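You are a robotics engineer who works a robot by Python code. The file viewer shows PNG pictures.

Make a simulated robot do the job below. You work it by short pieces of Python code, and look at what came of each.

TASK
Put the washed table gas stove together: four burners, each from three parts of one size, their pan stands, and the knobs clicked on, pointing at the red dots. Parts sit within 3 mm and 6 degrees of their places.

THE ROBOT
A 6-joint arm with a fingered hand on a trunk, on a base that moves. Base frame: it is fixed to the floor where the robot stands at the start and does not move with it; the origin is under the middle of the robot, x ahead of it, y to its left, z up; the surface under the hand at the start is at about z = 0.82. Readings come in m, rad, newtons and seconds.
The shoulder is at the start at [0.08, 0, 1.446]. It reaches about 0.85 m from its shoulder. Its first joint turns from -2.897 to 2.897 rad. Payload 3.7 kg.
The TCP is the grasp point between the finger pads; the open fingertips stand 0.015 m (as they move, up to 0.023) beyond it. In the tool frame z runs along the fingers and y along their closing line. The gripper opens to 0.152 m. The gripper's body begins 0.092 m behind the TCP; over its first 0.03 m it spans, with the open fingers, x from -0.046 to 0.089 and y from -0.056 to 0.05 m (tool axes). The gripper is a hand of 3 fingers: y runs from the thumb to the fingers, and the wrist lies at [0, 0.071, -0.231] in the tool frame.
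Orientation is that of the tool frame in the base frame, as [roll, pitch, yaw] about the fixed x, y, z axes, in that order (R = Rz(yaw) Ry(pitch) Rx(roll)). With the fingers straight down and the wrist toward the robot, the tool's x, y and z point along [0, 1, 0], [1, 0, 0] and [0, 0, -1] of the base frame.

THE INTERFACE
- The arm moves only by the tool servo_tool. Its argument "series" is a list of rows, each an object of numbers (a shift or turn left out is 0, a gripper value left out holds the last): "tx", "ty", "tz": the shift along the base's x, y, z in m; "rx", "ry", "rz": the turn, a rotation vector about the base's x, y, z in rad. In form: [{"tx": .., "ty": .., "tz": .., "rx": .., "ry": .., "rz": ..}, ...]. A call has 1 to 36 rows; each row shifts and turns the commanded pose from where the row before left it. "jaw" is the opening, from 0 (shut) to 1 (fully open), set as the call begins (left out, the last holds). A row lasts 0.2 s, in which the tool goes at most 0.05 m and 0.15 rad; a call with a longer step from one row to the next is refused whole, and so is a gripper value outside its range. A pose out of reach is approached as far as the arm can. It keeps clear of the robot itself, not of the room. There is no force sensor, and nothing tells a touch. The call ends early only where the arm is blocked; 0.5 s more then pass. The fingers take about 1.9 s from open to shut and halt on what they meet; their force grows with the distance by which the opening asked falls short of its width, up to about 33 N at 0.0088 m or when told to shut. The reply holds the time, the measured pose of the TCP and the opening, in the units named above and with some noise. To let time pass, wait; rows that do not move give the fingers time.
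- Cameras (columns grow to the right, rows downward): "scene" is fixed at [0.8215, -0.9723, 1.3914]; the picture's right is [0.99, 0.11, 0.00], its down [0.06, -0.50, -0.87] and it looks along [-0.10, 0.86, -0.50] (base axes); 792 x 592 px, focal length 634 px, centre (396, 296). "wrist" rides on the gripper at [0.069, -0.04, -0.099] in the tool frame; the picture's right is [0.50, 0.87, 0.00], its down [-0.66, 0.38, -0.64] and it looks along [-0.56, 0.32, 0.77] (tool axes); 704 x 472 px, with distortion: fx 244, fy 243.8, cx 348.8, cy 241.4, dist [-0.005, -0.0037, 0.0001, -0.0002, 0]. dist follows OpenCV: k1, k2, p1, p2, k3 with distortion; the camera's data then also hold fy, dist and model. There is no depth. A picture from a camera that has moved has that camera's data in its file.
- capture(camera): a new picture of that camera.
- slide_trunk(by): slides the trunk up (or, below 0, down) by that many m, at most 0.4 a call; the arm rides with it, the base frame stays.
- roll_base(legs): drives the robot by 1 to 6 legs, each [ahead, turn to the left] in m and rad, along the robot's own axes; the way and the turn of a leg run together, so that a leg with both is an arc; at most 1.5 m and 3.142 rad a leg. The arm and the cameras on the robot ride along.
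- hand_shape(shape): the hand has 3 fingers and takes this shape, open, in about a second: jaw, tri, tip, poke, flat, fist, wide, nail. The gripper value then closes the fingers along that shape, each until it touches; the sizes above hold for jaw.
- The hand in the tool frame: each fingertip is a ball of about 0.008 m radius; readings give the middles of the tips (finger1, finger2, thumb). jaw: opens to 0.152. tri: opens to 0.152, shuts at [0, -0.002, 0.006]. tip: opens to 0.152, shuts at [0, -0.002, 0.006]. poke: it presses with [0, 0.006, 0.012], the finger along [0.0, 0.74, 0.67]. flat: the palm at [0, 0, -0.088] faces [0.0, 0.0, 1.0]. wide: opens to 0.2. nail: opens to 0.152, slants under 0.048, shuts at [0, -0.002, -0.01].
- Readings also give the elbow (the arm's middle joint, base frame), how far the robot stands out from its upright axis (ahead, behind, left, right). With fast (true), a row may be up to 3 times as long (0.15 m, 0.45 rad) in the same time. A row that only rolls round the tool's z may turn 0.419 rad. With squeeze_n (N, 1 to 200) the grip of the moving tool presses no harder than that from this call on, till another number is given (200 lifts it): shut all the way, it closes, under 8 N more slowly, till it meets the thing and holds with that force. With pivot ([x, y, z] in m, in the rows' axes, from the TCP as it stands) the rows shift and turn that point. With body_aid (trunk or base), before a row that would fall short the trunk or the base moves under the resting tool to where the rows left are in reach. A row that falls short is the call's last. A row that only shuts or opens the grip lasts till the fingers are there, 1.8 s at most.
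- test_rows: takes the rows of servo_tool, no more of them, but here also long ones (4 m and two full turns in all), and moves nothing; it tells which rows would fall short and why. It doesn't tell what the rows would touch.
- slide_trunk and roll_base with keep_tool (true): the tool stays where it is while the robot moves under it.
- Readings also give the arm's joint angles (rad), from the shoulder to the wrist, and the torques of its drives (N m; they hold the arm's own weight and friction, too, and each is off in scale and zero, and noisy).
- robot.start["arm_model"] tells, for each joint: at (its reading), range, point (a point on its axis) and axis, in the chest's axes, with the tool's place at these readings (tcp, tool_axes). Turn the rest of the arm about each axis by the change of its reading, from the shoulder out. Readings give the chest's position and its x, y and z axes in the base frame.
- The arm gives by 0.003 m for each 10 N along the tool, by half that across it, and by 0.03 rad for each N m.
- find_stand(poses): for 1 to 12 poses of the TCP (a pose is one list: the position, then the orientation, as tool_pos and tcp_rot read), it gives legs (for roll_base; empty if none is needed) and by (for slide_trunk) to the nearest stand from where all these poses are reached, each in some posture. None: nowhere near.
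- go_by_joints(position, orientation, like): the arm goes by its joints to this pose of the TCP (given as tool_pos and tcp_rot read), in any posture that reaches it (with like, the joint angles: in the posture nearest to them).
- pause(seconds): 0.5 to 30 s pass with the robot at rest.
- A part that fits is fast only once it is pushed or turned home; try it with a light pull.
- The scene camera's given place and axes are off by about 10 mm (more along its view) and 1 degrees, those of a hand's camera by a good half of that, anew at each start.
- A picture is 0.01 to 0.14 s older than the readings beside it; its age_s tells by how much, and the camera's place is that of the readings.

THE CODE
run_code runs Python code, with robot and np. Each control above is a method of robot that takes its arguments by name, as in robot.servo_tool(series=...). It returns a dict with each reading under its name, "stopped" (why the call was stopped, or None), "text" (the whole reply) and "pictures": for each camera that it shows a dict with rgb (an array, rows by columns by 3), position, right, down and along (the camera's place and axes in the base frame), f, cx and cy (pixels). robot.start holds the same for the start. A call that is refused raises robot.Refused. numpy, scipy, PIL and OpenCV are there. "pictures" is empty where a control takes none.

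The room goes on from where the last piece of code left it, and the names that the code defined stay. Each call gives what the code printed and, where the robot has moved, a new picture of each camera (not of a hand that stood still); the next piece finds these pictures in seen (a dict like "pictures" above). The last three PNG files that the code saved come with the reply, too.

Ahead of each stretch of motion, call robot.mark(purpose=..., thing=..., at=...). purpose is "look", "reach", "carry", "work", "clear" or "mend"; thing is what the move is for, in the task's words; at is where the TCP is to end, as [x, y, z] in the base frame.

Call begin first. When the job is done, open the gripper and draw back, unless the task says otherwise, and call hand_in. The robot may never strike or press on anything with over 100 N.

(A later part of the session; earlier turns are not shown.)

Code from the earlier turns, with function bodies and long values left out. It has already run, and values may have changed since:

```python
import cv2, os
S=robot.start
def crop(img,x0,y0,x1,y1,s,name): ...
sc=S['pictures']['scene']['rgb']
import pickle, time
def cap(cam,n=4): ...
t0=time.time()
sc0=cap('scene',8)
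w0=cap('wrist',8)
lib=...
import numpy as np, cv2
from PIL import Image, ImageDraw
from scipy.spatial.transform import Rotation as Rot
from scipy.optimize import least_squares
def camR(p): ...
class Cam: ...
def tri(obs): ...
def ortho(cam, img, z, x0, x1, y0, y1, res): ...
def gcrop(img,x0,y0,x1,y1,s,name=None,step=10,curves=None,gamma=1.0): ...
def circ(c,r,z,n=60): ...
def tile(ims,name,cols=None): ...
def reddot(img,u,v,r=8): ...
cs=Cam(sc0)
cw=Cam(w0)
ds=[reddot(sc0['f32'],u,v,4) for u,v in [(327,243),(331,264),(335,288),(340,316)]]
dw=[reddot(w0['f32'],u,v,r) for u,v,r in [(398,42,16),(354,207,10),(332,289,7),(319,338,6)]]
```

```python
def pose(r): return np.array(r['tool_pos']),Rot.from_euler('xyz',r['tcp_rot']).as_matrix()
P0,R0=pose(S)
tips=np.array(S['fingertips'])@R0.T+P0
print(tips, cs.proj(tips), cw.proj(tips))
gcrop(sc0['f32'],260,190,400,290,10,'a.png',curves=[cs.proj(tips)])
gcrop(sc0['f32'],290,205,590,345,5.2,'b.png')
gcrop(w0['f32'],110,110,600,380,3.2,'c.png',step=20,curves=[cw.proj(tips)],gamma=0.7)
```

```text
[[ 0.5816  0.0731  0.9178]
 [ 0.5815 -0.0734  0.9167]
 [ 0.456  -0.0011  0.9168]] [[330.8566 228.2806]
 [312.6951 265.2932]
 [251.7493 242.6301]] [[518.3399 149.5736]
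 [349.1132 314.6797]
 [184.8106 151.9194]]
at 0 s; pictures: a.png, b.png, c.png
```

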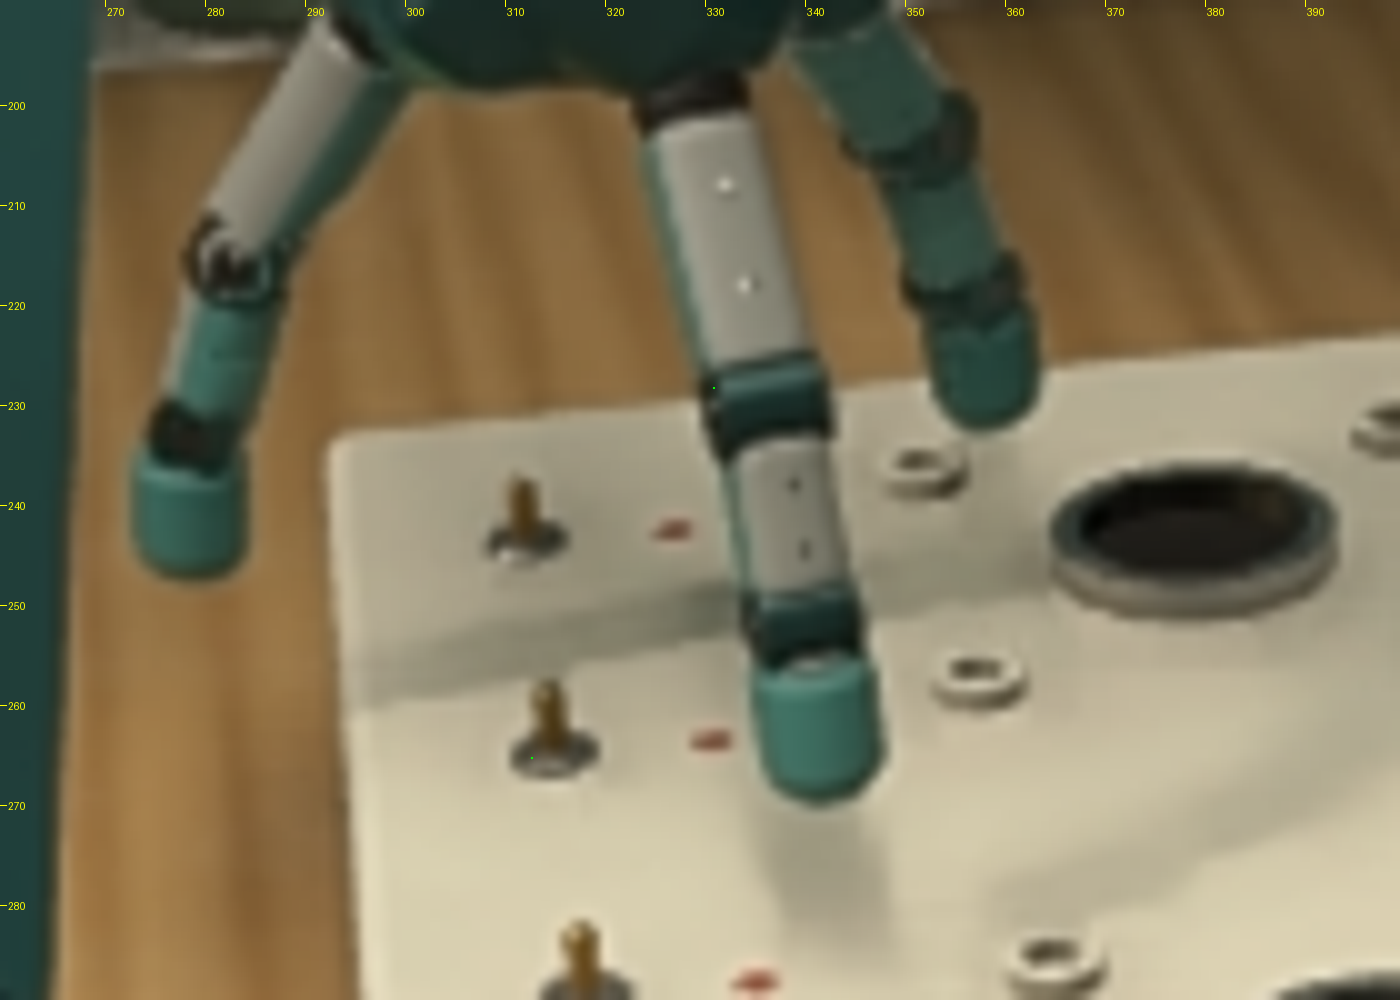

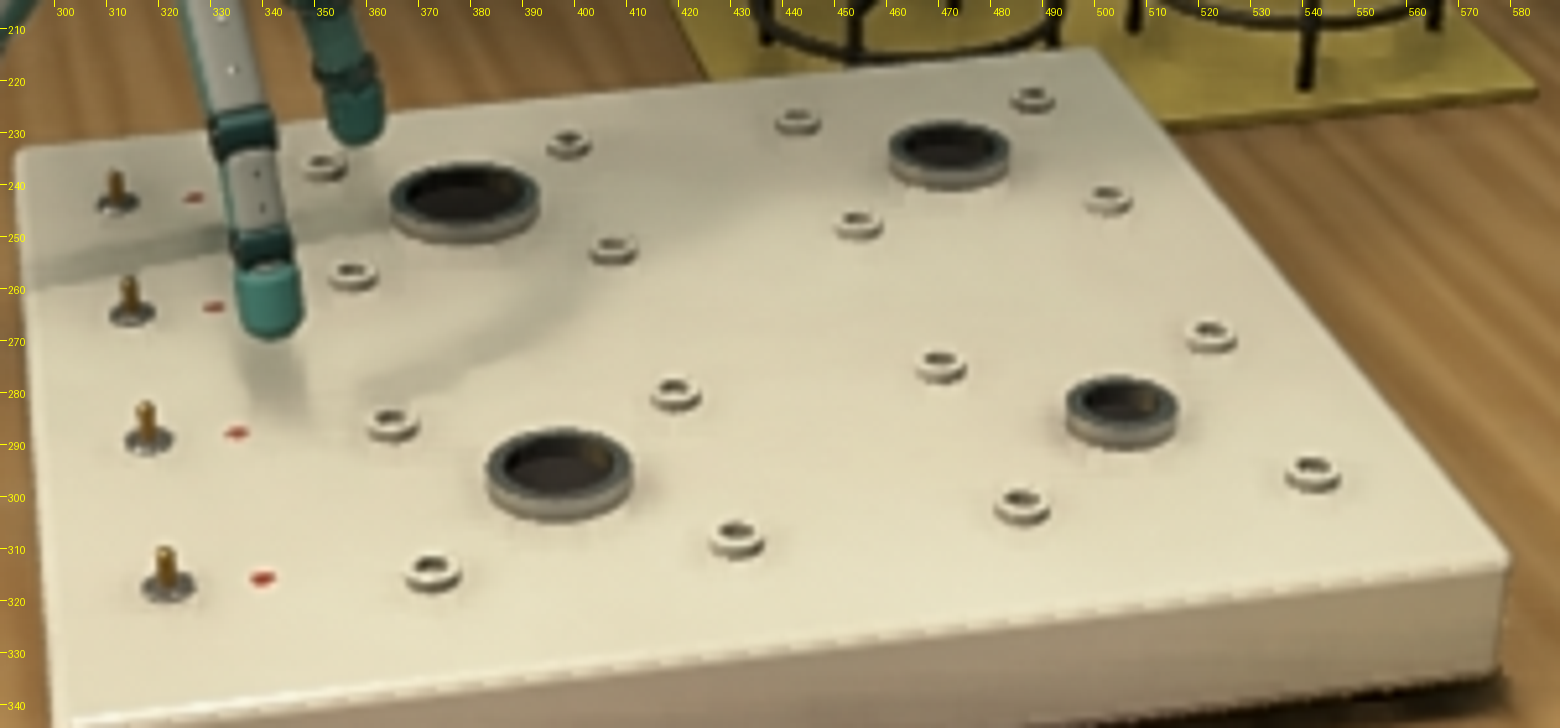

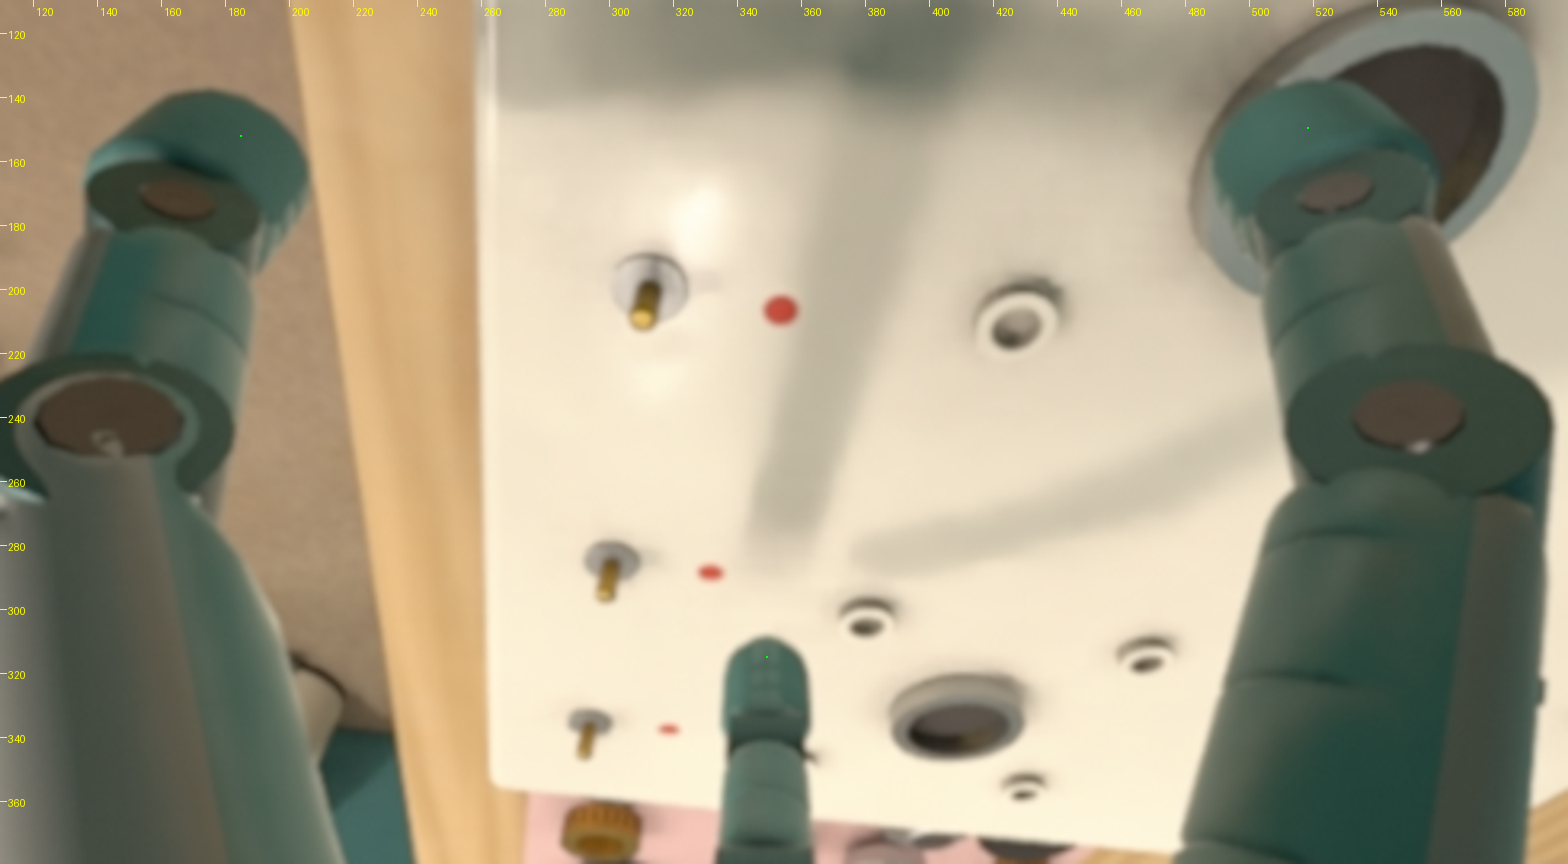

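```python
def darkc(img,u,v,ru,rv):
    # centroid of the dark hole near (u,v)
    g=img.mean(2); s=8
    for it in range(3):
        xs=np.linspace(u-ru,u+ru,41); ys=np.linspace(v-rv,v+rv,41); X,Y=np.meshgrid(xs,ys)
        a=cv2.remap(g.astype(np.float32),X.astype(np.float32),Y.astype(np.float32),cv2.INTER_CUBIC)
        m=((X-u)/ru)**2+((Y-v)/rv)**2<1
        th=(a[m].min()+np.percentile(a[m],90))/2
        w=np.clip(th-a,0,None)*m; w=np.minimum(w,w.max()*.4)
        u,v=(w*X).sum()/w.sum(),(w*Y).sum()/w.sum()
    return np.array([u,v])
# burners: A near-left(large), B far-left, C near-right, D far-right ; sockets 0:near-left 1:far-left 2:near-right 3:far-right
ss={'A0':(351.3,235.7),'A1':(398.6,231.3),'A2':(357,256.3),'A3':(407,251.5),'B0':(442.7,227),'B1':(488,222.6),'B2':(454,246.6),'B3':(502.3,241.8),
'C0':(364.4,284.8),'C1':(419,279.3),'C2':(372.5,313.4),'C3':(431,307),'D0':(470,273.8),'D1':(522,268),'D2':(485.7,300.7),'D3':(541.7,294.5)}
ss={k:darkc(sc0['f32'],u,v,3.6,1.6) for k,(u,v) in ss.items()}
ws={'A0':(513,41,0),'A1':(669,95,0),'A2':(427,212,0),'A3':(639,252.5,0),'C0':(380.5,305,7),'C1':(468,316.5,7),'C3':(429.5,357.3,5),'D0':(612.5,335.5,7)}
ws={k:(darkc(w0['f32'],u,v,r,r*.6) if r else np.array([u,v])) for k,(u,v,r) in ws.items()}
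print(ss,ws)
TCw=R0.T@cw.R; tCw=R0.T@(cw.pos-P0); print(TCw.T,tCw)
names=list(ss)+['d0','d1','d2','d3']
so=dict(ss); wo=dict(ws)
for i in range(4): so['d%d'%i]=ds[i]; wo['d%d'%i]=dw[i]
tipS=np.array([[357.8,227.3],[341.3,263.8],[278.5,241.8]])
def unpack(x):
    c1=Cam(sc0,cs.pos+x[0:3],Rot.from_rotvec(x[3:6]).as_matrix()@cs.R)
    c2=Cam(w0,cw.pos+R0@x[6:9],R0@Rot.from_rotvec(x[9:12]).as_matrix()@TCw)
    pts={n:np.array([x[14+2*i],x[15+2*i],x[12]+(0 if n[0]=='d' else x[13])]) for i,n in enumerate(names)}
    return c1,c2,pts
def res(x):
    c1,c2,pts=unpack(x); r=[x[0:3]/.012,x[3:6]/.02,x[6:9]/.004,x[9:12]/.008,[(x[13]-.005)/.002]]
    for n in so: r.append((c1.proj(pts[n])-so[n])/.25)
    for n in wo: r.append((c2.proj(pts[n])-wo[n])/.6)
    r.append((c1.proj(tips)-tipS).ravel()/1.0)
    return np.concatenate(r)
x0=np.zeros(14+2*len(names)); x0[12]=.87;x0[13]=.005
for i,n in enumerate(names): x0[14+2*i:16+2*i]=cs.onz(so[n],.87)[:2]
o=least_squares(res,x0); print(o.cost,o.x[:14]); sd=np.sqrt(np.diag(np.linalg.inv(o.jac.T@o.jac))); print(sd[:18])
c1,c2,pts=unpack(o.x)
for n in pts: print(n,pts[n])
print(c1.proj(tips)-tipS)
for b in 'ABCD':
    q=np.array([pts[b+str(i)] for i in range(4)]); print(b,q.mean(0),[np.linalg.norm(q[i]-q[j]) for i,j in [(0,1),(2,3),(0,2),(1,3),(0,3),(1,2)]])
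```

```text
{'A0': array([351.2499, 235.583 ]), 'A1': array([398.8391, 231.1652]), 'A2': array([356.9099, 256.392 ]), 'A3': array([407.052 , 251.4651]), 'B0': array([442.7245, 226.7011]), 'B1': array([488.3927, 222.4641]), 'B2': array([453.8894, 246.4905]), 'B3': array([502.2475, 241.6254]), 'C0': array([364.294 , 284.7019]), 'C1': array([418.9705, 278.8367]), 'C2': array([372.1745, 313.0223]), 'C3': array([430.7701, 306.5943]), 'D0': array([470.0439, 273.5019]), 'D1': array([522.0456, 267.8796]), 'D2': array([485.3954, 300.3953]), 'D3': array([541.6593, 293.8862])} {'A0': array([513,  41]), 'A1': array([669,  95]), 'A2': array([427, 212]), 'A3': array([639. , 252.5]), 'C0': array([380.0438, 305.7002]), 'C1': array([467.6915, 317.2652]), 'C3': array([429.2447, 357.999 ]), 'D0': array([612.1409, 335.1291])}
[[ 0.5     0.866   0.0029]
 [-0.6615  0.3841 -0.6441]
 [-0.5589  0.3201  0.7649]] [ 0.0694 -0.0399 -0.1012]
3081.3840649727226 [-0.0428 -0.0085 -0.0127  0.0269 -0.0677  0.0385  0.0065  0.0232 -0.0026  0.1252 -0.0898 -0.0073  0.888   0.0066]
[0.0064 0.0086 0.0052 0.0032 0.0029 0.0059 0.0037 0.0014 0.002  0.0036 0.0033 0.0059 0.002  0.0004 0.0014 0.0039 0.0016 0.004 ]
A0 [0.5627 0.0957 0.8946]
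A1 [0.6352 0.1171 0.8946]
A2 [0.5906 0.0153 0.8946]
A3 [0.6899 0.0711 0.8946]
B0 [0.7276 0.195  0.8946]
B1 [0.8172 0.2477 0.8946]
B2 [0.7563 0.1062 0.8946]
B3 [0.846  0.1577 0.8946]
C0 [ 0.6249 -0.0863  0.8946]
C1 [ 0.7045 -0.0494  0.8946]
C2 [ 0.6535 -0.1736  0.8946]
C3 [ 0.7354 -0.1331  0.8946]
D0 [0.7921 0.0111 0.8946]
D1 [0.8815 0.0516 0.8946]
D2 [ 0.8206 -0.0866  0.8946]
D3 [ 0.9116 -0.0383  0.8946]
d0 [0.5238 0.0719 0.888 ]
d1 [ 0.5515 -0.013   0.888 ]
d2 [ 0.5803 -0.1005  0.888 ]
d3 [ 0.6081 -0.1859  0.888 ]
[[ 1.2109  2.8056]
 [-0.5113  1.1023]
 [ 1.4776 -3.9957]]
A [0.6196 0.0748 0.8946] [np.float64(0.07555366941284707), np.float64(0.11390718921770404), np.float64(0.08513909006183124), np.float64(0.0715094685378054), np.float64(0.12958847227004314), np.float64(0.11111436758866376)]
B [0.7868 0.1766 0.8946] [np.float64(0.10397550586035159), np.float64(0.10342593163093407), np.float64(0.0933702654160399), np.float64(0.09452966776811442), np.float64(0.12419368934680336), np.float64(0.15406550970576904)]
C [ 0.6796 -0.1106  0.8946] [np.float64(0.08773456380078601), np.float64(0.09139154200133452), np.float64(0.09194110960964783), np.float64(0.08913979711408913), np.float64(0.12000393243811393), np.float64(0.1342710754072425)]
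D [ 0.8515 -0.0156  0.8946] [np.float64(0.09816678995001665), np.float64(0.10307466868844052), np.float64(0.10169812514210216), np.float64(0.09474422863017491), np.float64(0.12930975052900928), np.float64(0.1509820764027127)]
at 0 s; pictures: none, as the robot has not moved
```

```python
wo['B2']=wo.pop('A3'); wo['D1']=wo.pop('D0')
o=least_squares(res,x0); print(o.cost,o.x[:14]); sd=np.sqrt(np.diag(np.linalg.inv(o.jac.T@o.jac))); print(sd[:18])
c1,c2,pts=unpack(o.x)
for n in pts: print(n,pts[n])
print(c1.proj(tips)-tipS)
for b in 'ABCD':
    q=np.array([pts[b+str(i)] for i in range(4)]); print(b,q.mean(0),np.array([np.linalg.norm(q[i]-q[j]) for i,j in [(0,1),(2,3),(0,2),(1,3),(0,3),(1,2)]]))
Image.fromarray(ortho(c1,sc0['rgb'],0.83,0.4,1.2,-0.7,0.7,0.001)).save('a.png')
```

```text
7.848561824675278 [-0.0099  0.0004 -0.0065 -0.0018  0.0273  0.0248 -0.0003  0.0002  0.001  -0.0015  0.0034  0.0017  0.8811  0.0049]
[0.0064 0.0086 0.0052 0.0031 0.0024 0.006  0.0037 0.0016 0.002  0.0029 0.0032 0.0059 0.002  0.0004 0.0015 0.0039 0.0017 0.0041]
A0 [0.5621 0.1039 0.886 ]
A1 [0.6485 0.1311 0.886 ]
A2 [0.5894 0.0171 0.886 ]
A3 [0.6757 0.0439 0.886 ]
B0 [0.7311 0.1581 0.886 ]
B1 [0.8184 0.1853 0.886 ]
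B2 [0.758  0.0715 0.886 ]
B3 [0.8447 0.0991 0.886 ]
C0 [ 0.6215 -0.0846  0.886 ]
C1 [ 0.7082 -0.057   0.886 ]
C2 [ 0.6494 -0.1707  0.886 ]
C3 [ 0.7356 -0.1436  0.886 ]
D0 [ 0.791  -0.0306  0.886 ]
D1 [ 0.8772 -0.0031  0.886 ]
D2 [ 0.8179 -0.1173  0.886 ]
D3 [ 0.9048 -0.089   0.886 ]
d0 [0.5196 0.0786 0.8811]
d1 [ 0.5464 -0.0061  0.8811]
d2 [ 0.5737 -0.0905  0.8811]
d3 [ 0.6006 -0.1754  0.8811]
[[-0.165  -0.3774]
 [-0.7607  0.0561]
 [ 0.8859  0.4762]]
A [0.6189 0.074  0.886 ] [0.0906 0.0904 0.091  0.0914 0.1285 0.1284]
B [0.7881 0.1285 0.886 ] [0.0914 0.0911 0.0907 0.0901 0.128  0.1289]
C [ 0.6787 -0.114   0.886 ] [0.091  0.0904 0.0905 0.0908 0.1285 0.128 ]
D [ 0.8477 -0.06    0.886 ] [0.0905 0.0914 0.0907 0.0902 0.1279 0.1287]
at 0 s; pictures: a.png
```

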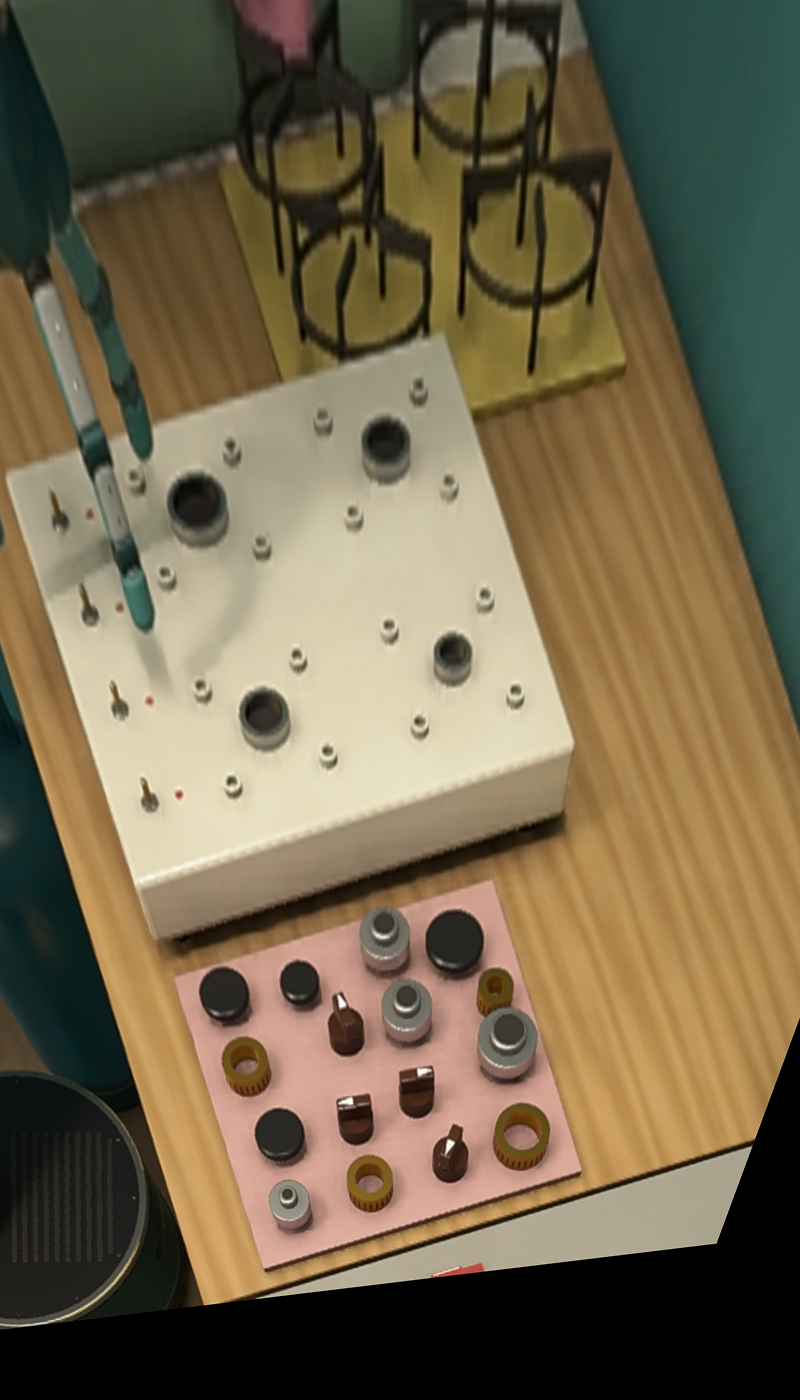

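```python
cS=c1
q=np.array([pts[b+str(i)] for b in 'ABCD' for i in range(4)])
e=(pts['B1']-pts['A0'])+(pts['D3']-pts['C2'])+(pts['B3']-pts['A2'])+(pts['D1']-pts['C0']); yaw0=np.arctan2(e[1],e[0]); print(np.degrees(yaw0))
nv=np.array([np.cos(yaw0),np.sin(yaw0),0]); tv=np.array([-nv[1],nv[0],0])
def nt(p): p=np.asarray(p); return np.array([p[...,0]*nv[0]+p[...,1]*nv[1],p[...,0]*tv[0]+p[...,1]*tv[1]]).T
def xy(n,t,z=0): return n*nv+t*tv+np.array([0,0,z])
for uv in [(254,590),(262,350),(269,197)]: print('edge',nt(cS.onz(uv,.82)))
for z in (0,.3,.5): print('cyl',z,nt(cS.onz((225,440),z)),nt(cS.onz((218,262),z+.2)))
gcrop(sc0['f32'],0,230,300,592,4,'a.png',step=20,gamma=.5,curves=[cS.proj(circ([0,0],.268,z,200)) for z in (0.0,0.2,0.3)])
gcrop(w0['f32'],0,0,300,472,3,'b.png',step=20,gamma=.7)
gcrop(sc0['f32'],285,330,345,380,16,'c.png',step=5)
print(robot.find_stand(poses=[[0.926,0.391,0.86,3.1416,0,-1.0],[0.881,0.54,0.86,3.1416,0,-1.0]]))
```

```text
17.716917944400265
edge [ 0.3905 -0.7515]
edge [ 0.3934 -0.3261]
edge [0.4027 0.3502]
cyl 0 [0.1613 0.4175] [0.1106 1.3028]
cyl 0.3 [0.2297 0.073 ] [0.2035 0.676 ]
cyl 0.5 [ 0.2754 -0.1567] [0.2654 0.2581]
{'stopped': None, 'text': 'legs: None\nby: None', 'legs': None, 'by': None, 'pictures': {}}
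at 0 s; pictures: scene, wrist, a.png, b.png, c.png
```

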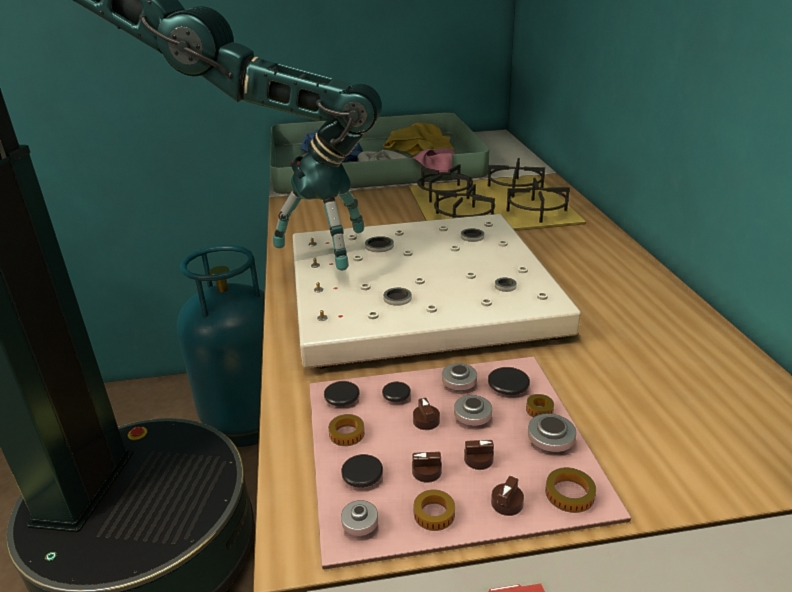

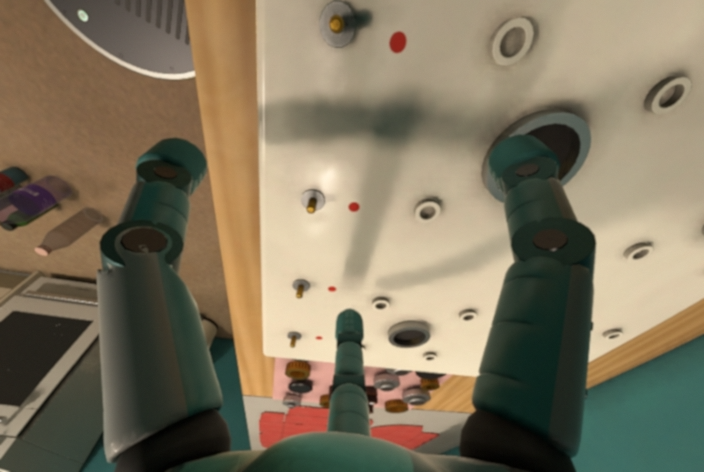

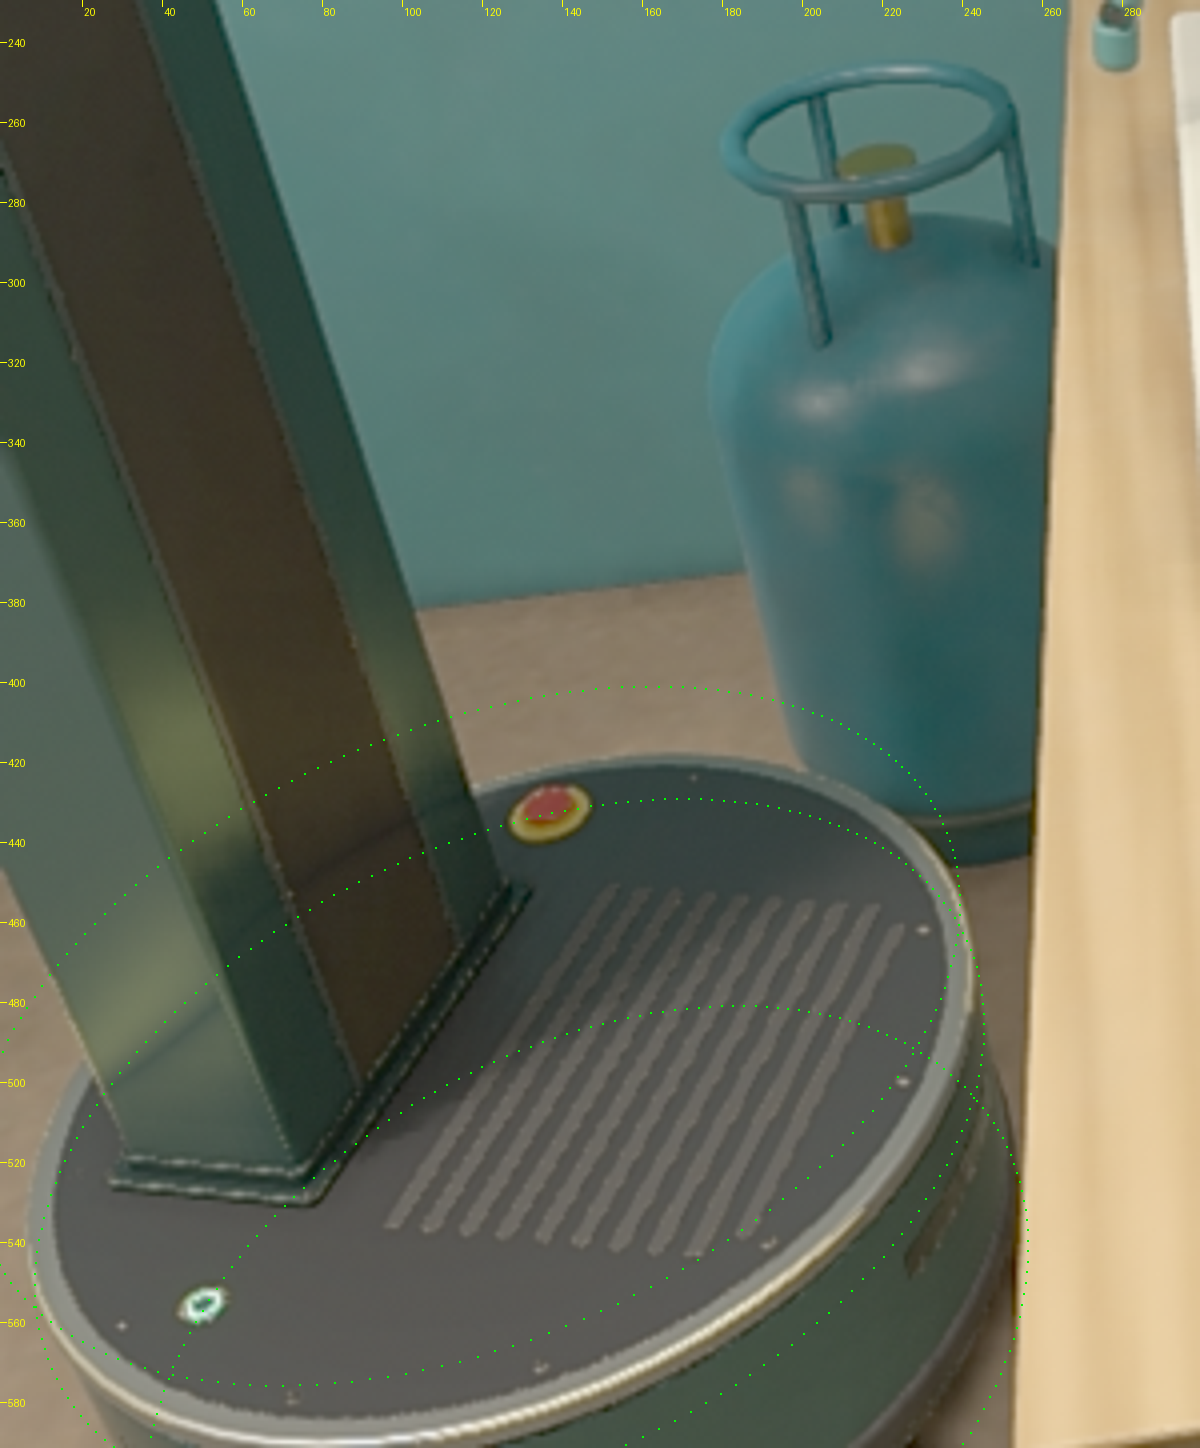

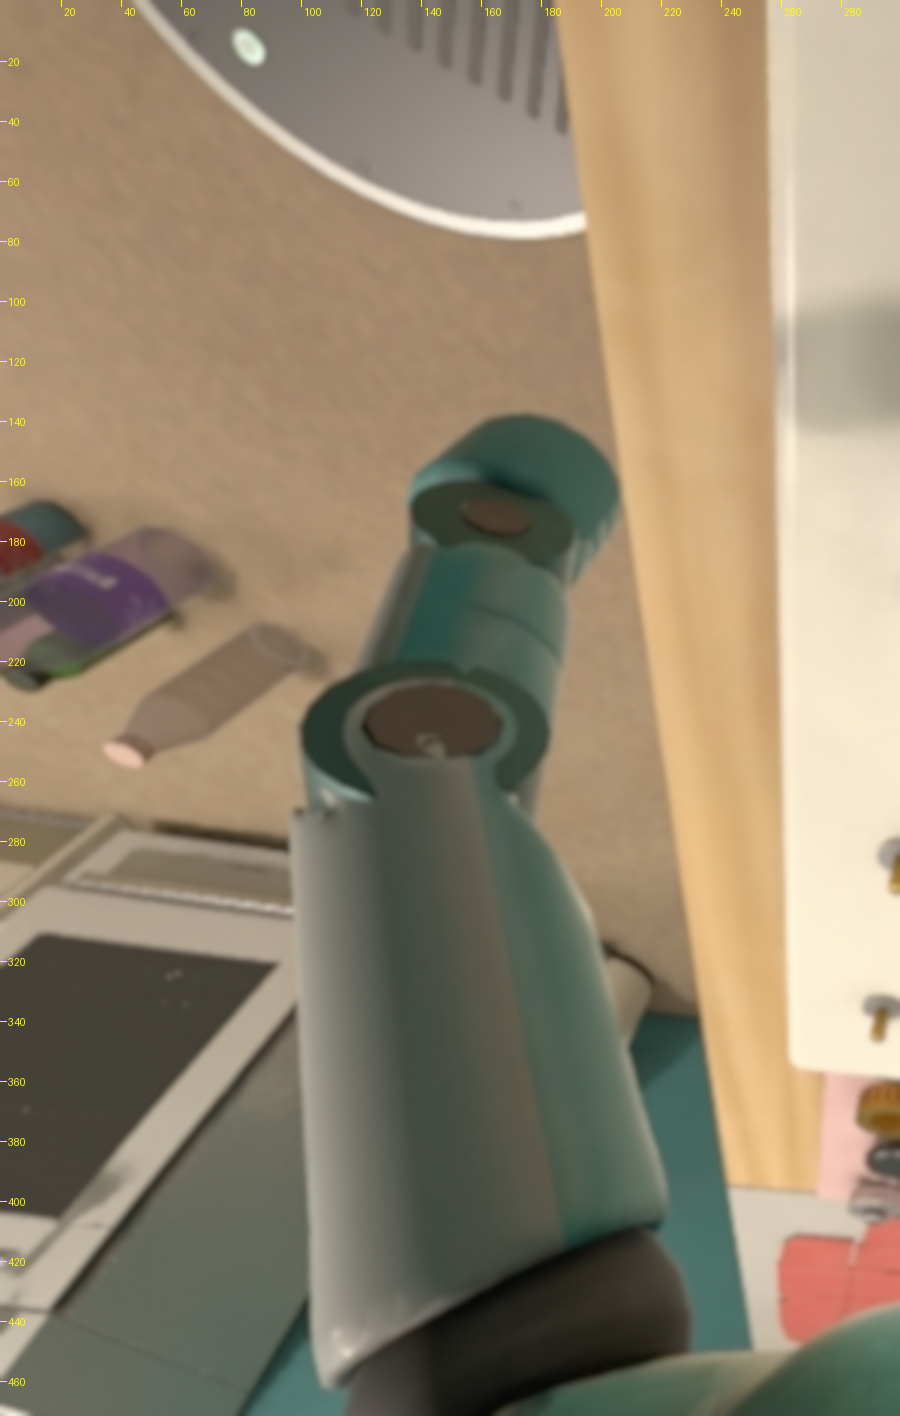

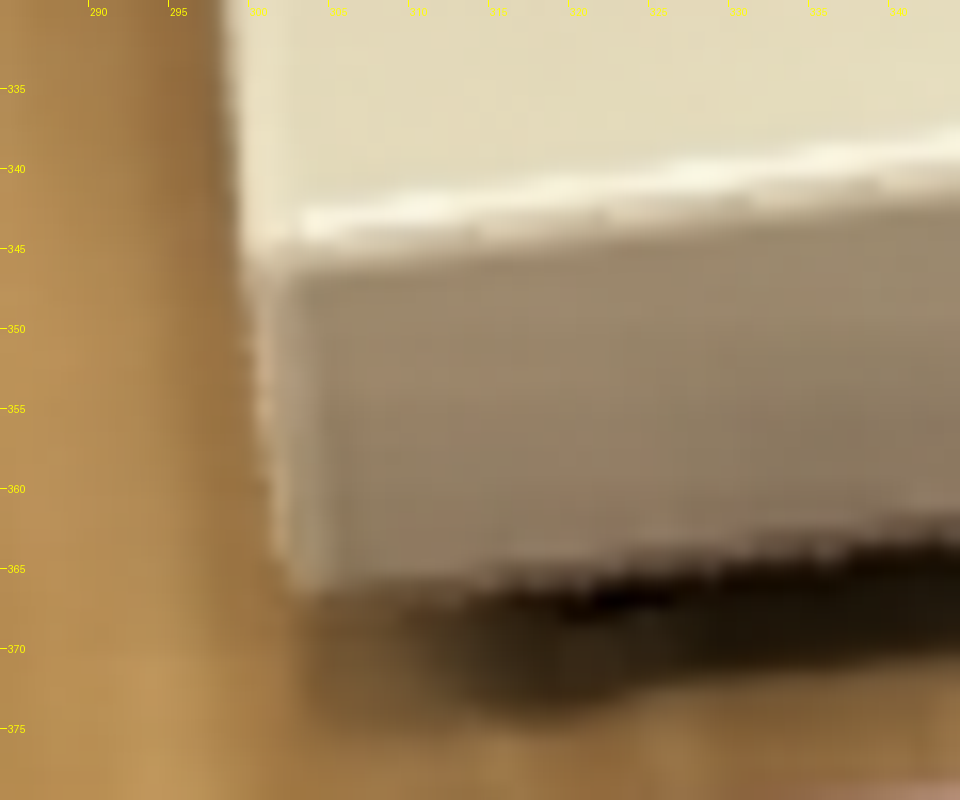

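```python
def Rtool(psi,lean=0,leandir=None):
    # psi: azimuth of the tool's y axis (base frame); lean: fingers tilt toward azimuth leandir
    R=Rot.from_euler('z',psi).as_matrix()@np.array([[0,1,0],[1,0,0],[0,0,-1.]]).T
    if lean:
        ld=yaw0 if leandir is None else leandir
        ax=np.array([np.sin(ld),-np.cos(ld),0]); R=Rot.from_rotvec(ax*lean).as_matrix()@R
    return R
def pl(p,R): return [float(v) for v in p]+[float(v) for v in Rot.from_matrix(R).as_euler('xyz')]
def legs_end(legs,st=(0,0,0)):
    x,y,h=st
    for a,w in legs:
        if abs(w)<1e-6: x+=a*np.cos(h); y+=a*np.sin(h)
        else: r=a/w; x+=r*(np.sin(h+w)-np.sin(h)); y-=r*(np.cos(h+w)-np.cos(h))
        h+=w
    return x,y,h
for psi,lean in [(150,0),(0,0),(150,30),(90,30)]:
  for n in (0.75,0.8,0.85,0.9,0.95,1.0):
    r=robot.find_stand(poses=[pl(xy(n,.1,.86),Rtool(yaw0+np.radians(psi),np.radians(lean)))])
    if r['legs'] is None: print(psi,lean,n,None); continue
    x,y,h=legs_end(r['legs']); print(psi,lean,n,r['legs'],r['by'],nt([x,y]),np.degrees(h-yaw0))
```

```text
150 0 0.75 [[0.0, 0.321], [0.2372, 0.0], [0.0, -0.321]] -0.1 [0.2372 0.0028] -17.716917944400265
150 0 0.8 [[0.0, 0.321], [0.2372, 0.0], [0.0, -0.321]] -0.2 [0.2372 0.0028] -17.716917944400265
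150 0 0.85 [[0.0, 0.244], [0.3092, 0.0], [0.0, -0.244]] -0.2 [ 0.3085 -0.0202] -17.716917944400265
150 0 0.9 [[0.0, 0.197], [0.3824, 0.0], [0.0, -0.197]] -0.2 [ 0.38   -0.0428] -17.716917944400265
150 0 0.95 [[0.0, 0.197], [0.3824, 0.0], [0.0, -0.197]] -0.3 [ 0.38   -0.0428] -17.716917944400265
150 0 1.0 [[0.0, 0.197], [0.3824, 0.0], [0.0, 0.065]] -0.3 [ 0.38   -0.0428] -2.7054237119726965
0 0 0.75 None
0 0 0.8 None
0 0 0.85 None
0 0 0.9 None
0 0 0.95 None
0 0 1.0 None
150 30 0.75 [[0.0, 0.785], [0.1061, 0.0], [0.0, -0.785]] -0.2 [0.0943 0.0486] -17.716917944400265
150 30 0.8 [[0.0, 0.464], [0.1677, 0.0], [0.0, -0.464]] -0.2 [0.1657 0.0259] -17.716917944400265
150 30 0.85 [[0.0, 0.464], [0.1677, 0.0], [0.0, -0.464]] -0.3 [0.1657 0.0259] -17.716917944400265
150 30 0.9 [[0.0, 0.321], [0.2372, 0.0], [0.0, -0.321]] -0.3 [0.2372 0.0028] -17.716917944400265
150 30 0.95 [[0.0, 0.244], [0.3092, 0.0], [0.0, -0.244]] -0.2 [ 0.3085 -0.0202] -17.716917944400265
150 30 1.0 [[0.0, 0.197], [0.3824, 0.0], [0.0, -0.197]] -0.2 [ 0.38   -0.0428] -17.716917944400265
90 30 0.75 [[0.0, 0.464], [0.1677, 0.0], [0.0, -0.464]] -0.2 [0.1657 0.0259] -17.716917944400265
90 30 0.8 [[0.0, 0.464], [0.1677, 0.0], [0.0, -0.464]] -0.3 [0.1657 0.0259] -17.716917944400265
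90 30 0.85 [[0.0, 0.321], [0.2372, 0.0], [0.0, -0.321]] -0.3 [0.2372 0.0028] -17.716917944400265
90 30 0.9 [[0.0, 0.244], [0.3092, 0.0], [0.0, -0.244]] -0.2 [ 0.3085 -0.0202] -17.716917944400265
90 30 0.95 [[0.0, 0.197], [0.3824, 0.0], [0.0, -0.197]] -0.2 [ 0.38   -0.0428] -17.716917944400265
90 30 1.0 [[0.0, 0.197], [0.3824, 0.0], [0.0, 0.065]] -0.3 [ 0.38   -0.0428] -2.7054237119726965
at 0 s; pictures: scene, wrist
```

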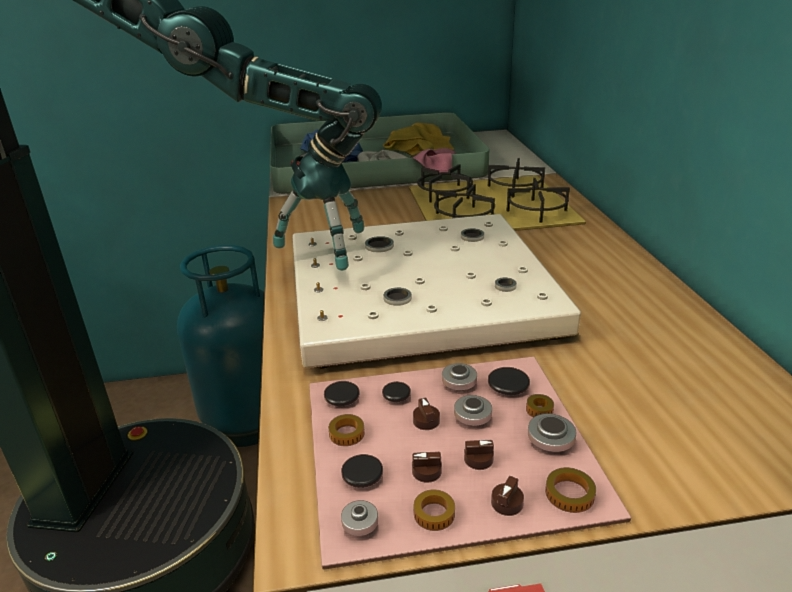

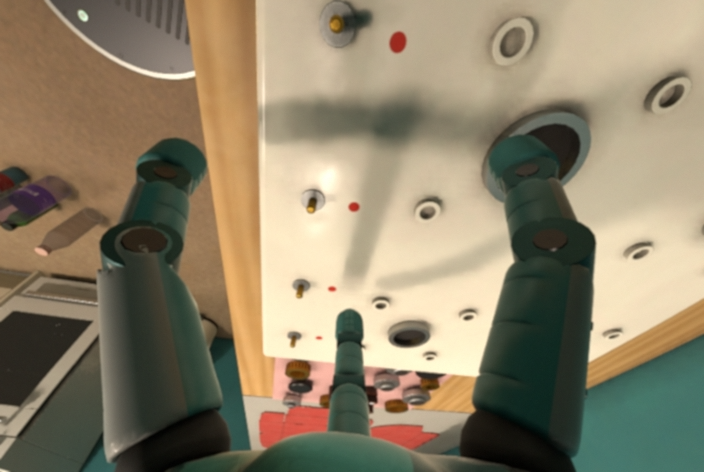

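```python
lib2='''
AM=robot.start['arm_model']
JI=[0,1,3,4,5,6]
AT=np.array(AM['at'])[JI]; RNG=np.array(AM['range'])[JI]; JP=np.array(AM['point'])[JI]; JA=np.array(AM['axis'])[JI]; JA/=np.linalg.norm(JA,axis=1,keepdims=True)
T0R=np.array(AM['tool_axes']).T; T0R=Rot.from_matrix(T0R).as_matrix(); T0P=np.array(AM['tcp'])
def Rz(a): c,s=np.cos(a),np.sin(a); return np.array([[c,-s,0],[s,c,0],[0,0,1]])
def Rup(a): c,s=np.cos(a),np.sin(a); return np.array([[c,0,-s],[0,1,0],[s,0,c]])
def Rx(a): c,s=np.cos(a),np.sin(a); return np.array([[1,0,0],[0,c,-s],[0,s,c]])
def fk(q,st=(0,0,0,1.4465),full=False):
    R=Rz(st[2]); p=np.array([st[0],st[1],st[3]]); js=[]
    for i in range(6):
        Ri=Rot.from_rotvec(JA[i]*(q[i]-AT[i])).as_matrix()
        js.append(p+R@JP[i]); p=p+R@(JP[i]-Ri@JP[i]); R=R@Ri
    return (p+R@T0P,R@T0R,js) if full else (p+R@T0P,R@T0R)
WT=T0R.T@(JP[4]-T0P)
_u=JP[2]-JP[1]; _f=JP[4]-JP[2]; L1=np.linalg.norm(_u); L2=np.linalg.norm(_f); a1=np.arctan2(_u[2],_u[0]); a2=np.arctan2(_f[2],_f[0])
p5=np.arctan2(JA[3][2],JA[3][0])
F7=Rup(p5+AT[4]); M7=F7.T@T0R
def wrap(a): return (a+np.pi)%(2*np.pi)-np.pi
def ik(P,R,st):
    Rb=Rz(st[2]); Pc=Rb.T@(P-np.array([st[0],st[1],st[3]])); Rc=Rb.T@R
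    W=Pc+Rc@WT-JP[1]; az=np.arctan2(W[1],W[0]); r=np.hypot(W[0],W[1]); D=np.linalg.norm(W)
    c=(D*D-L1*L1-L2*L2)/(2*L1*L2)
    if abs(c)>1: return [],D
    b=np.arccos(c); th=np.arctan2(W[2],r)-np.arctan2(L2*np.sin(b),L1+L2*np.cos(b))
    q2=AT[1]+th-a1; q4=AT[2]+b-(a2-a1)
    F=Rz(az)@Rup(p5+q2-AT[1]+q4-AT[2]); M=F.T@Rc@M7.T   # = Rx(q5) Rup(q6) Rx(q7)
    out=[]
    for sg in (-1,1):
        q6=sg*np.arccos(np.clip(M[0,0],-1,1)); s=np.sin(q6)
        q5=np.arctan2(-M[1,0]*sg,M[2,0]*sg); N=Rup(q6).T@Rx(q5).T@M; q7=np.arctan2(N[2,1],N[1,1])
        out.append(np.array([-az,q2,q4,q5,q6,q7]))
    return out,D
def margin(q): return np.minimum(q-RNG[:,0],RNG[:,1]-q)
'''
open('lib2.py','w').write(lib2); exec(lib2)
q=np.array([.2,.7,.9,.4,-1.2,1.0]); st=(0.1,0.2,0.3,1.3); P,R=fk(q,st); print(ik(P,R,st),L1,L2,WT)
def stnt(n,t,h,z): p=xy(n,t); return (p[0],p[1],yaw0+np.radians(h),z)
def feas(P,st,lean=0,m=0.06):
    s=''
    for a in range(-180,180,10):
        sol,D=ik(P,Rtool(yaw0+np.radians(a),lean),st)
        ok=[margin(q).min()>m and D<0.603 for q in sol]
        s+='.' if not any(ok) else ('#' if ok[0] else 'o')
    return s
tg={'A':(.612,-.116,.9),'B':(.79,-.116,.9),'C':(.612,-.314,.9),'D':(.79,-.314,.9),'k0':(.49,-.082,.9),'k3':(.49,-.349,.9),'p1':(.505,-.475,.84),'p2':(.744,-.697,.84),'p3':(.5,-.694,.84),'p4':(.74,-.496,.84)}
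for n in (0.1,0.25):
  for z in (1.15,1.25,1.35):
    st=stnt(n,-.38,0,z); print(n,z)
    for k,v in tg.items(): print('%3s'%k,feas(xy(*v),st),feas(xy(*v)+[0,0,.08],st))
print(nt(cS.onz(np.array([[78,530],[130,452.]]),.25)),cS.onz(np.array([[78,530],[130,452.],[27,525]]),.25))
```

```text
([array([ 0.2   ,  0.7   ,  0.9001,  0.4001, -1.1999,  1.    ]), array([ 0.2   ,  0.7   ,  0.9001, -2.7415,  1.1999, -2.1416])], np.float64(0.5745787294934591)) 0.34316716043351236 0.2640394099372289 [-0.      0.0707 -0.2305]
0.1 1.15
  A ##...###...........................# ....................................
  B ##..##.............................. .#..#...............................
  C .................................... ....................................
  D ..#######....................####### ...######.....................######
 k0 .................................... ....................................
 k3 .................................... ....................................
 p1 .................................... ....................................
 p2 ##...........................####..# ##...........................###...#
 p3 ............................##....## ....................................
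 p4 .#########...............#########.. .######.....................######..
0.1 1.25
  A ##...######.....................#### ##...####.........................##
  B .................................... ##..#...............................
  C ...####.........................#### ....................................
  D ..######......................###### ..#######....................#######
 k0 ###...####.........................# ....................................
 k3 .................................... ....................................
 p1 #####........................#####.. ....................................
 p2 .................................... ##............................###..#
 p3 ####....................#######..### #..........................####...##
 p4 ########..................########.. .#########...............#########..
0.1 1.35
  A ###..##########..............####### ##...#######...................#####
  B .................................... ....................................
  C ..########...................####### ...#####.......................#####
  D ..###............................### ..######.......................#####
 k0 ####..########..................#### ###...#####........................#
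 k3 ..######......................###### ...##............................###
 p1 ########..................########.. ######......................######..
 p2 .................................... ....................................
 p3 #######..............##########..### ####....................#######..###
 p4 #####.........................#####. ########...................#######..
0.25 1.15
  A .................................... ....................................
  B ##...####.........................## ....................................
  C .................................... ....................................
  D .................................... ....................................
 k0 .................................... ....................................
 k3 .................................... ....................................
 p1 .................................... ....................................
 p2 ####......................#####...## #...........................###...##
 p3 .................................... ....................................
 p4 .#..............................#... ....................................
0.25 1.25
  A .##...###........................... ....................................
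  B ##...#######...................##### ##...#####.......................###
  C .................................... ....................................
  D ...#####.......................##### ....................................
 k0 ....#...#........................... ....................................
 k3 .................................... ....................................
 p1 .................................... ....................................
 p2 #######................#########..## #####....................######...##
 p3 #.......................#####...#### ....................................
 p4 ######.....................#######.. .##...........................###...
0.25 1.35
  A ####..#######....................### ###...####..........................
  B ##..###########.............######## ##...########.................######
  C #..######......................##### ....#...............................
  D ..#########.................######## ...#####......................######
 k0 ######..######.....................# ..###...###.........................
 k3 .................................... ....................................
 p1 ######....................#######.## ....................................
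 p2 ######.................#########..## ########..............##########..##
 p3 ###..................########..##### #......................######...####
 p4 #########................#########.. #######....................#######..
[[-0.0879 -0.1008]
 [-0.0196  0.1336]] [[-0.053  -0.1228  0.25  ]
 [-0.0593  0.1213  0.25  ]
 [-0.1769 -0.1234  0.25  ]]
at 0 s; pictures: none, as the robot has not moved
```

```python
for n in (0.0,0.1,0.2):
  for z in (1.40,1.48):
    st=stnt(n,-.38,0,z); print(n,z)
    for k,v in tg.items(): print('%3s'%k,feas(xy(*v),st,m=.03),feas(xy(*v)+[0,0,.05],st,m=.03))
print('radial table: rows=r from shoulder, for dz (shoulder over TCP)')
for dz in (.35,.4,.45,.5,.55,.6,.65):
    print('dz',dz)
    for r in (.3,.35,.4,.45,.5,.55,.6,.65):
        print(r,feas(xy(r+.08,0,1.4-dz),stnt(0,0,0,1.4),m=.03))
```

```text
0.0 1.4
  A ###.###............................# ##..#####........................###
  B .................................... ....................................
  C ..########..................######## ..##########..............##########
  D .................................... ....................................
 k0 ###..##########..............####### ###..###########............########
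 k3 ..#########................######### ..########..................########
 p1 ################..#################. ##########..............##########..
 p2 .................................... ....................................
 p3 ####......................######.### ######.................#########..##
 p4 .................................... ....................................
0.0 1.48
  A .................................... ....................................
  B .................................... ....................................
  C #.####..........................#### #.#######.....................######
  D .................................... ....................................
 k0 ####.######......................### ###..#########................######
 k3 ..##############......############## ..##########..............##########
 p1 ########..................#########. ############..........#############.
 p2 .................................... ....................................
 p3 .................................... ##..........................####.###
 p4 .................................... ....................................
0.1 1.4
  A ###.###########.............######## ###..##########.............########
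  B .................................... ....................................
  C #.##########...............######### ..########..................########
  D .................................... ..###............................###
 k0 ####..#########...............###### ####..########..................####
 k3 ..########..................######## ..######......................######
 p1 ##########..............##########.. ########..................########..
 p2 .................................... ....................................
 p3 ##########........#############..### #######..............##########..###
 p4 #.................................#. #####.........................#####.
0.1 1.48
  A ###.#######.....................#### ###.##########................######
  B .................................... ....................................
  C #.#############.........############ #.###########............###########
  D .................................... ....................................
 k0 ####..##############......########## ####..##########.............#######
 k3 ..##########..............########## ..#########.................########
 p1 ##################################.# ###########............###########.#
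 p2 .................................... ....................................
 p3 ####....................########.### ########............###########..###
 p4 .................................... ....................................
0.2 1.4
  A ####.##########...............###### ###..########...................####
  B ###.#####.........................## ##..#######.....................####
  C #.#########..................####### #..######.....................######
  D ..##########...............######### ..############..........############
 k0 #####..########..................### #####..#######....................##
 k3 #.#######....................####### #.######.......................#####
 p1 ########................##########.# #######...................########.#
 p2 ..............................###.## ###........................#####..##
 p3 #######............###########..#### #####................#########..####
 p4 ##########..............##########.. ##############.......#############..
0.2 1.48
  A ####.###############....############ ####.###########.............#######
  B .................................... ###.###............................#
  C #.###########.............########## #.#########.................########
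  D #.######.......................##### #.#########.................########
 k0 #####..###########............###### #####..#########................####
 k3 #.##########...............######### #.########...................#######
 p1 ###########..........#############.# #########..............###########.#
 p2 .................................... ....................................
 p3 #########........#############..#### ########..........############..####
 p4 #####........................######. ########..................########..
radial table: rows=r from shoulder, for dz (shoulder over TCP)
dz 0.35
0.3 ....................................
0.35 ..##.............................##.
0.4 ..####.........................####.
0.45 ..#####.......................#####.
0.5 ..######.....................######.
0.55 ..#########...............#########.
0.6 .#######.....................#######
0.65 .###.............................###
dz 0.4
0.3 ..####.........................####.
0.35 ..#####.......................#####.
0.4 ..######.....................######.
0.45 ..#######...................#######.
0.5 .#########.................#########
0.55 .###########.............###########
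0.6 .######.......................######
0.65 ....................................
dz 0.45
0.3 .#######.....................#######
0.35 .#######.....................#######
0.4 .########...................########
0.45 .#########.................#########
0.5 .###########.............###########
0.55 .#########.................#########
0.6 .#####.........................#####
0.65 ....................................
dz 0.5
0.3 .########...................########
0.35 .#########.................#########
0.4 .#########.................#########
0.45 .###########.............###########
0.5 .############...........############
0.55 .#######.....................#######
0.6 .##...............................##
0.65 ....................................
dz 0.55
0.3 .#########.................#########
0.35 .##########...............##########
0.4 .###########.............###########
0.45 .##############.......##############
0.5 .#########.................#########
0.55 .#####.........................#####
0.6 ....................................
0.65 ....................................
dz 0.6
0.3 .###########.............###########
0.35 .############...........############
0.4 .###################################
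0.45 .##########...............##########
0.5 .######.......................######
0.55 ....................................
0.6 ....................................
0.65 ....................................
dz 0.65
0.3 .###############.....###############
0.35 .###################################
0.4 .###########.............###########
0.45 .#######.....................#######
0.5 .#.................................#
0.55 ....................................
0.6 ....................................
0.65 ....................................
at 0 s; pictures: none, as the robot has not moved
```

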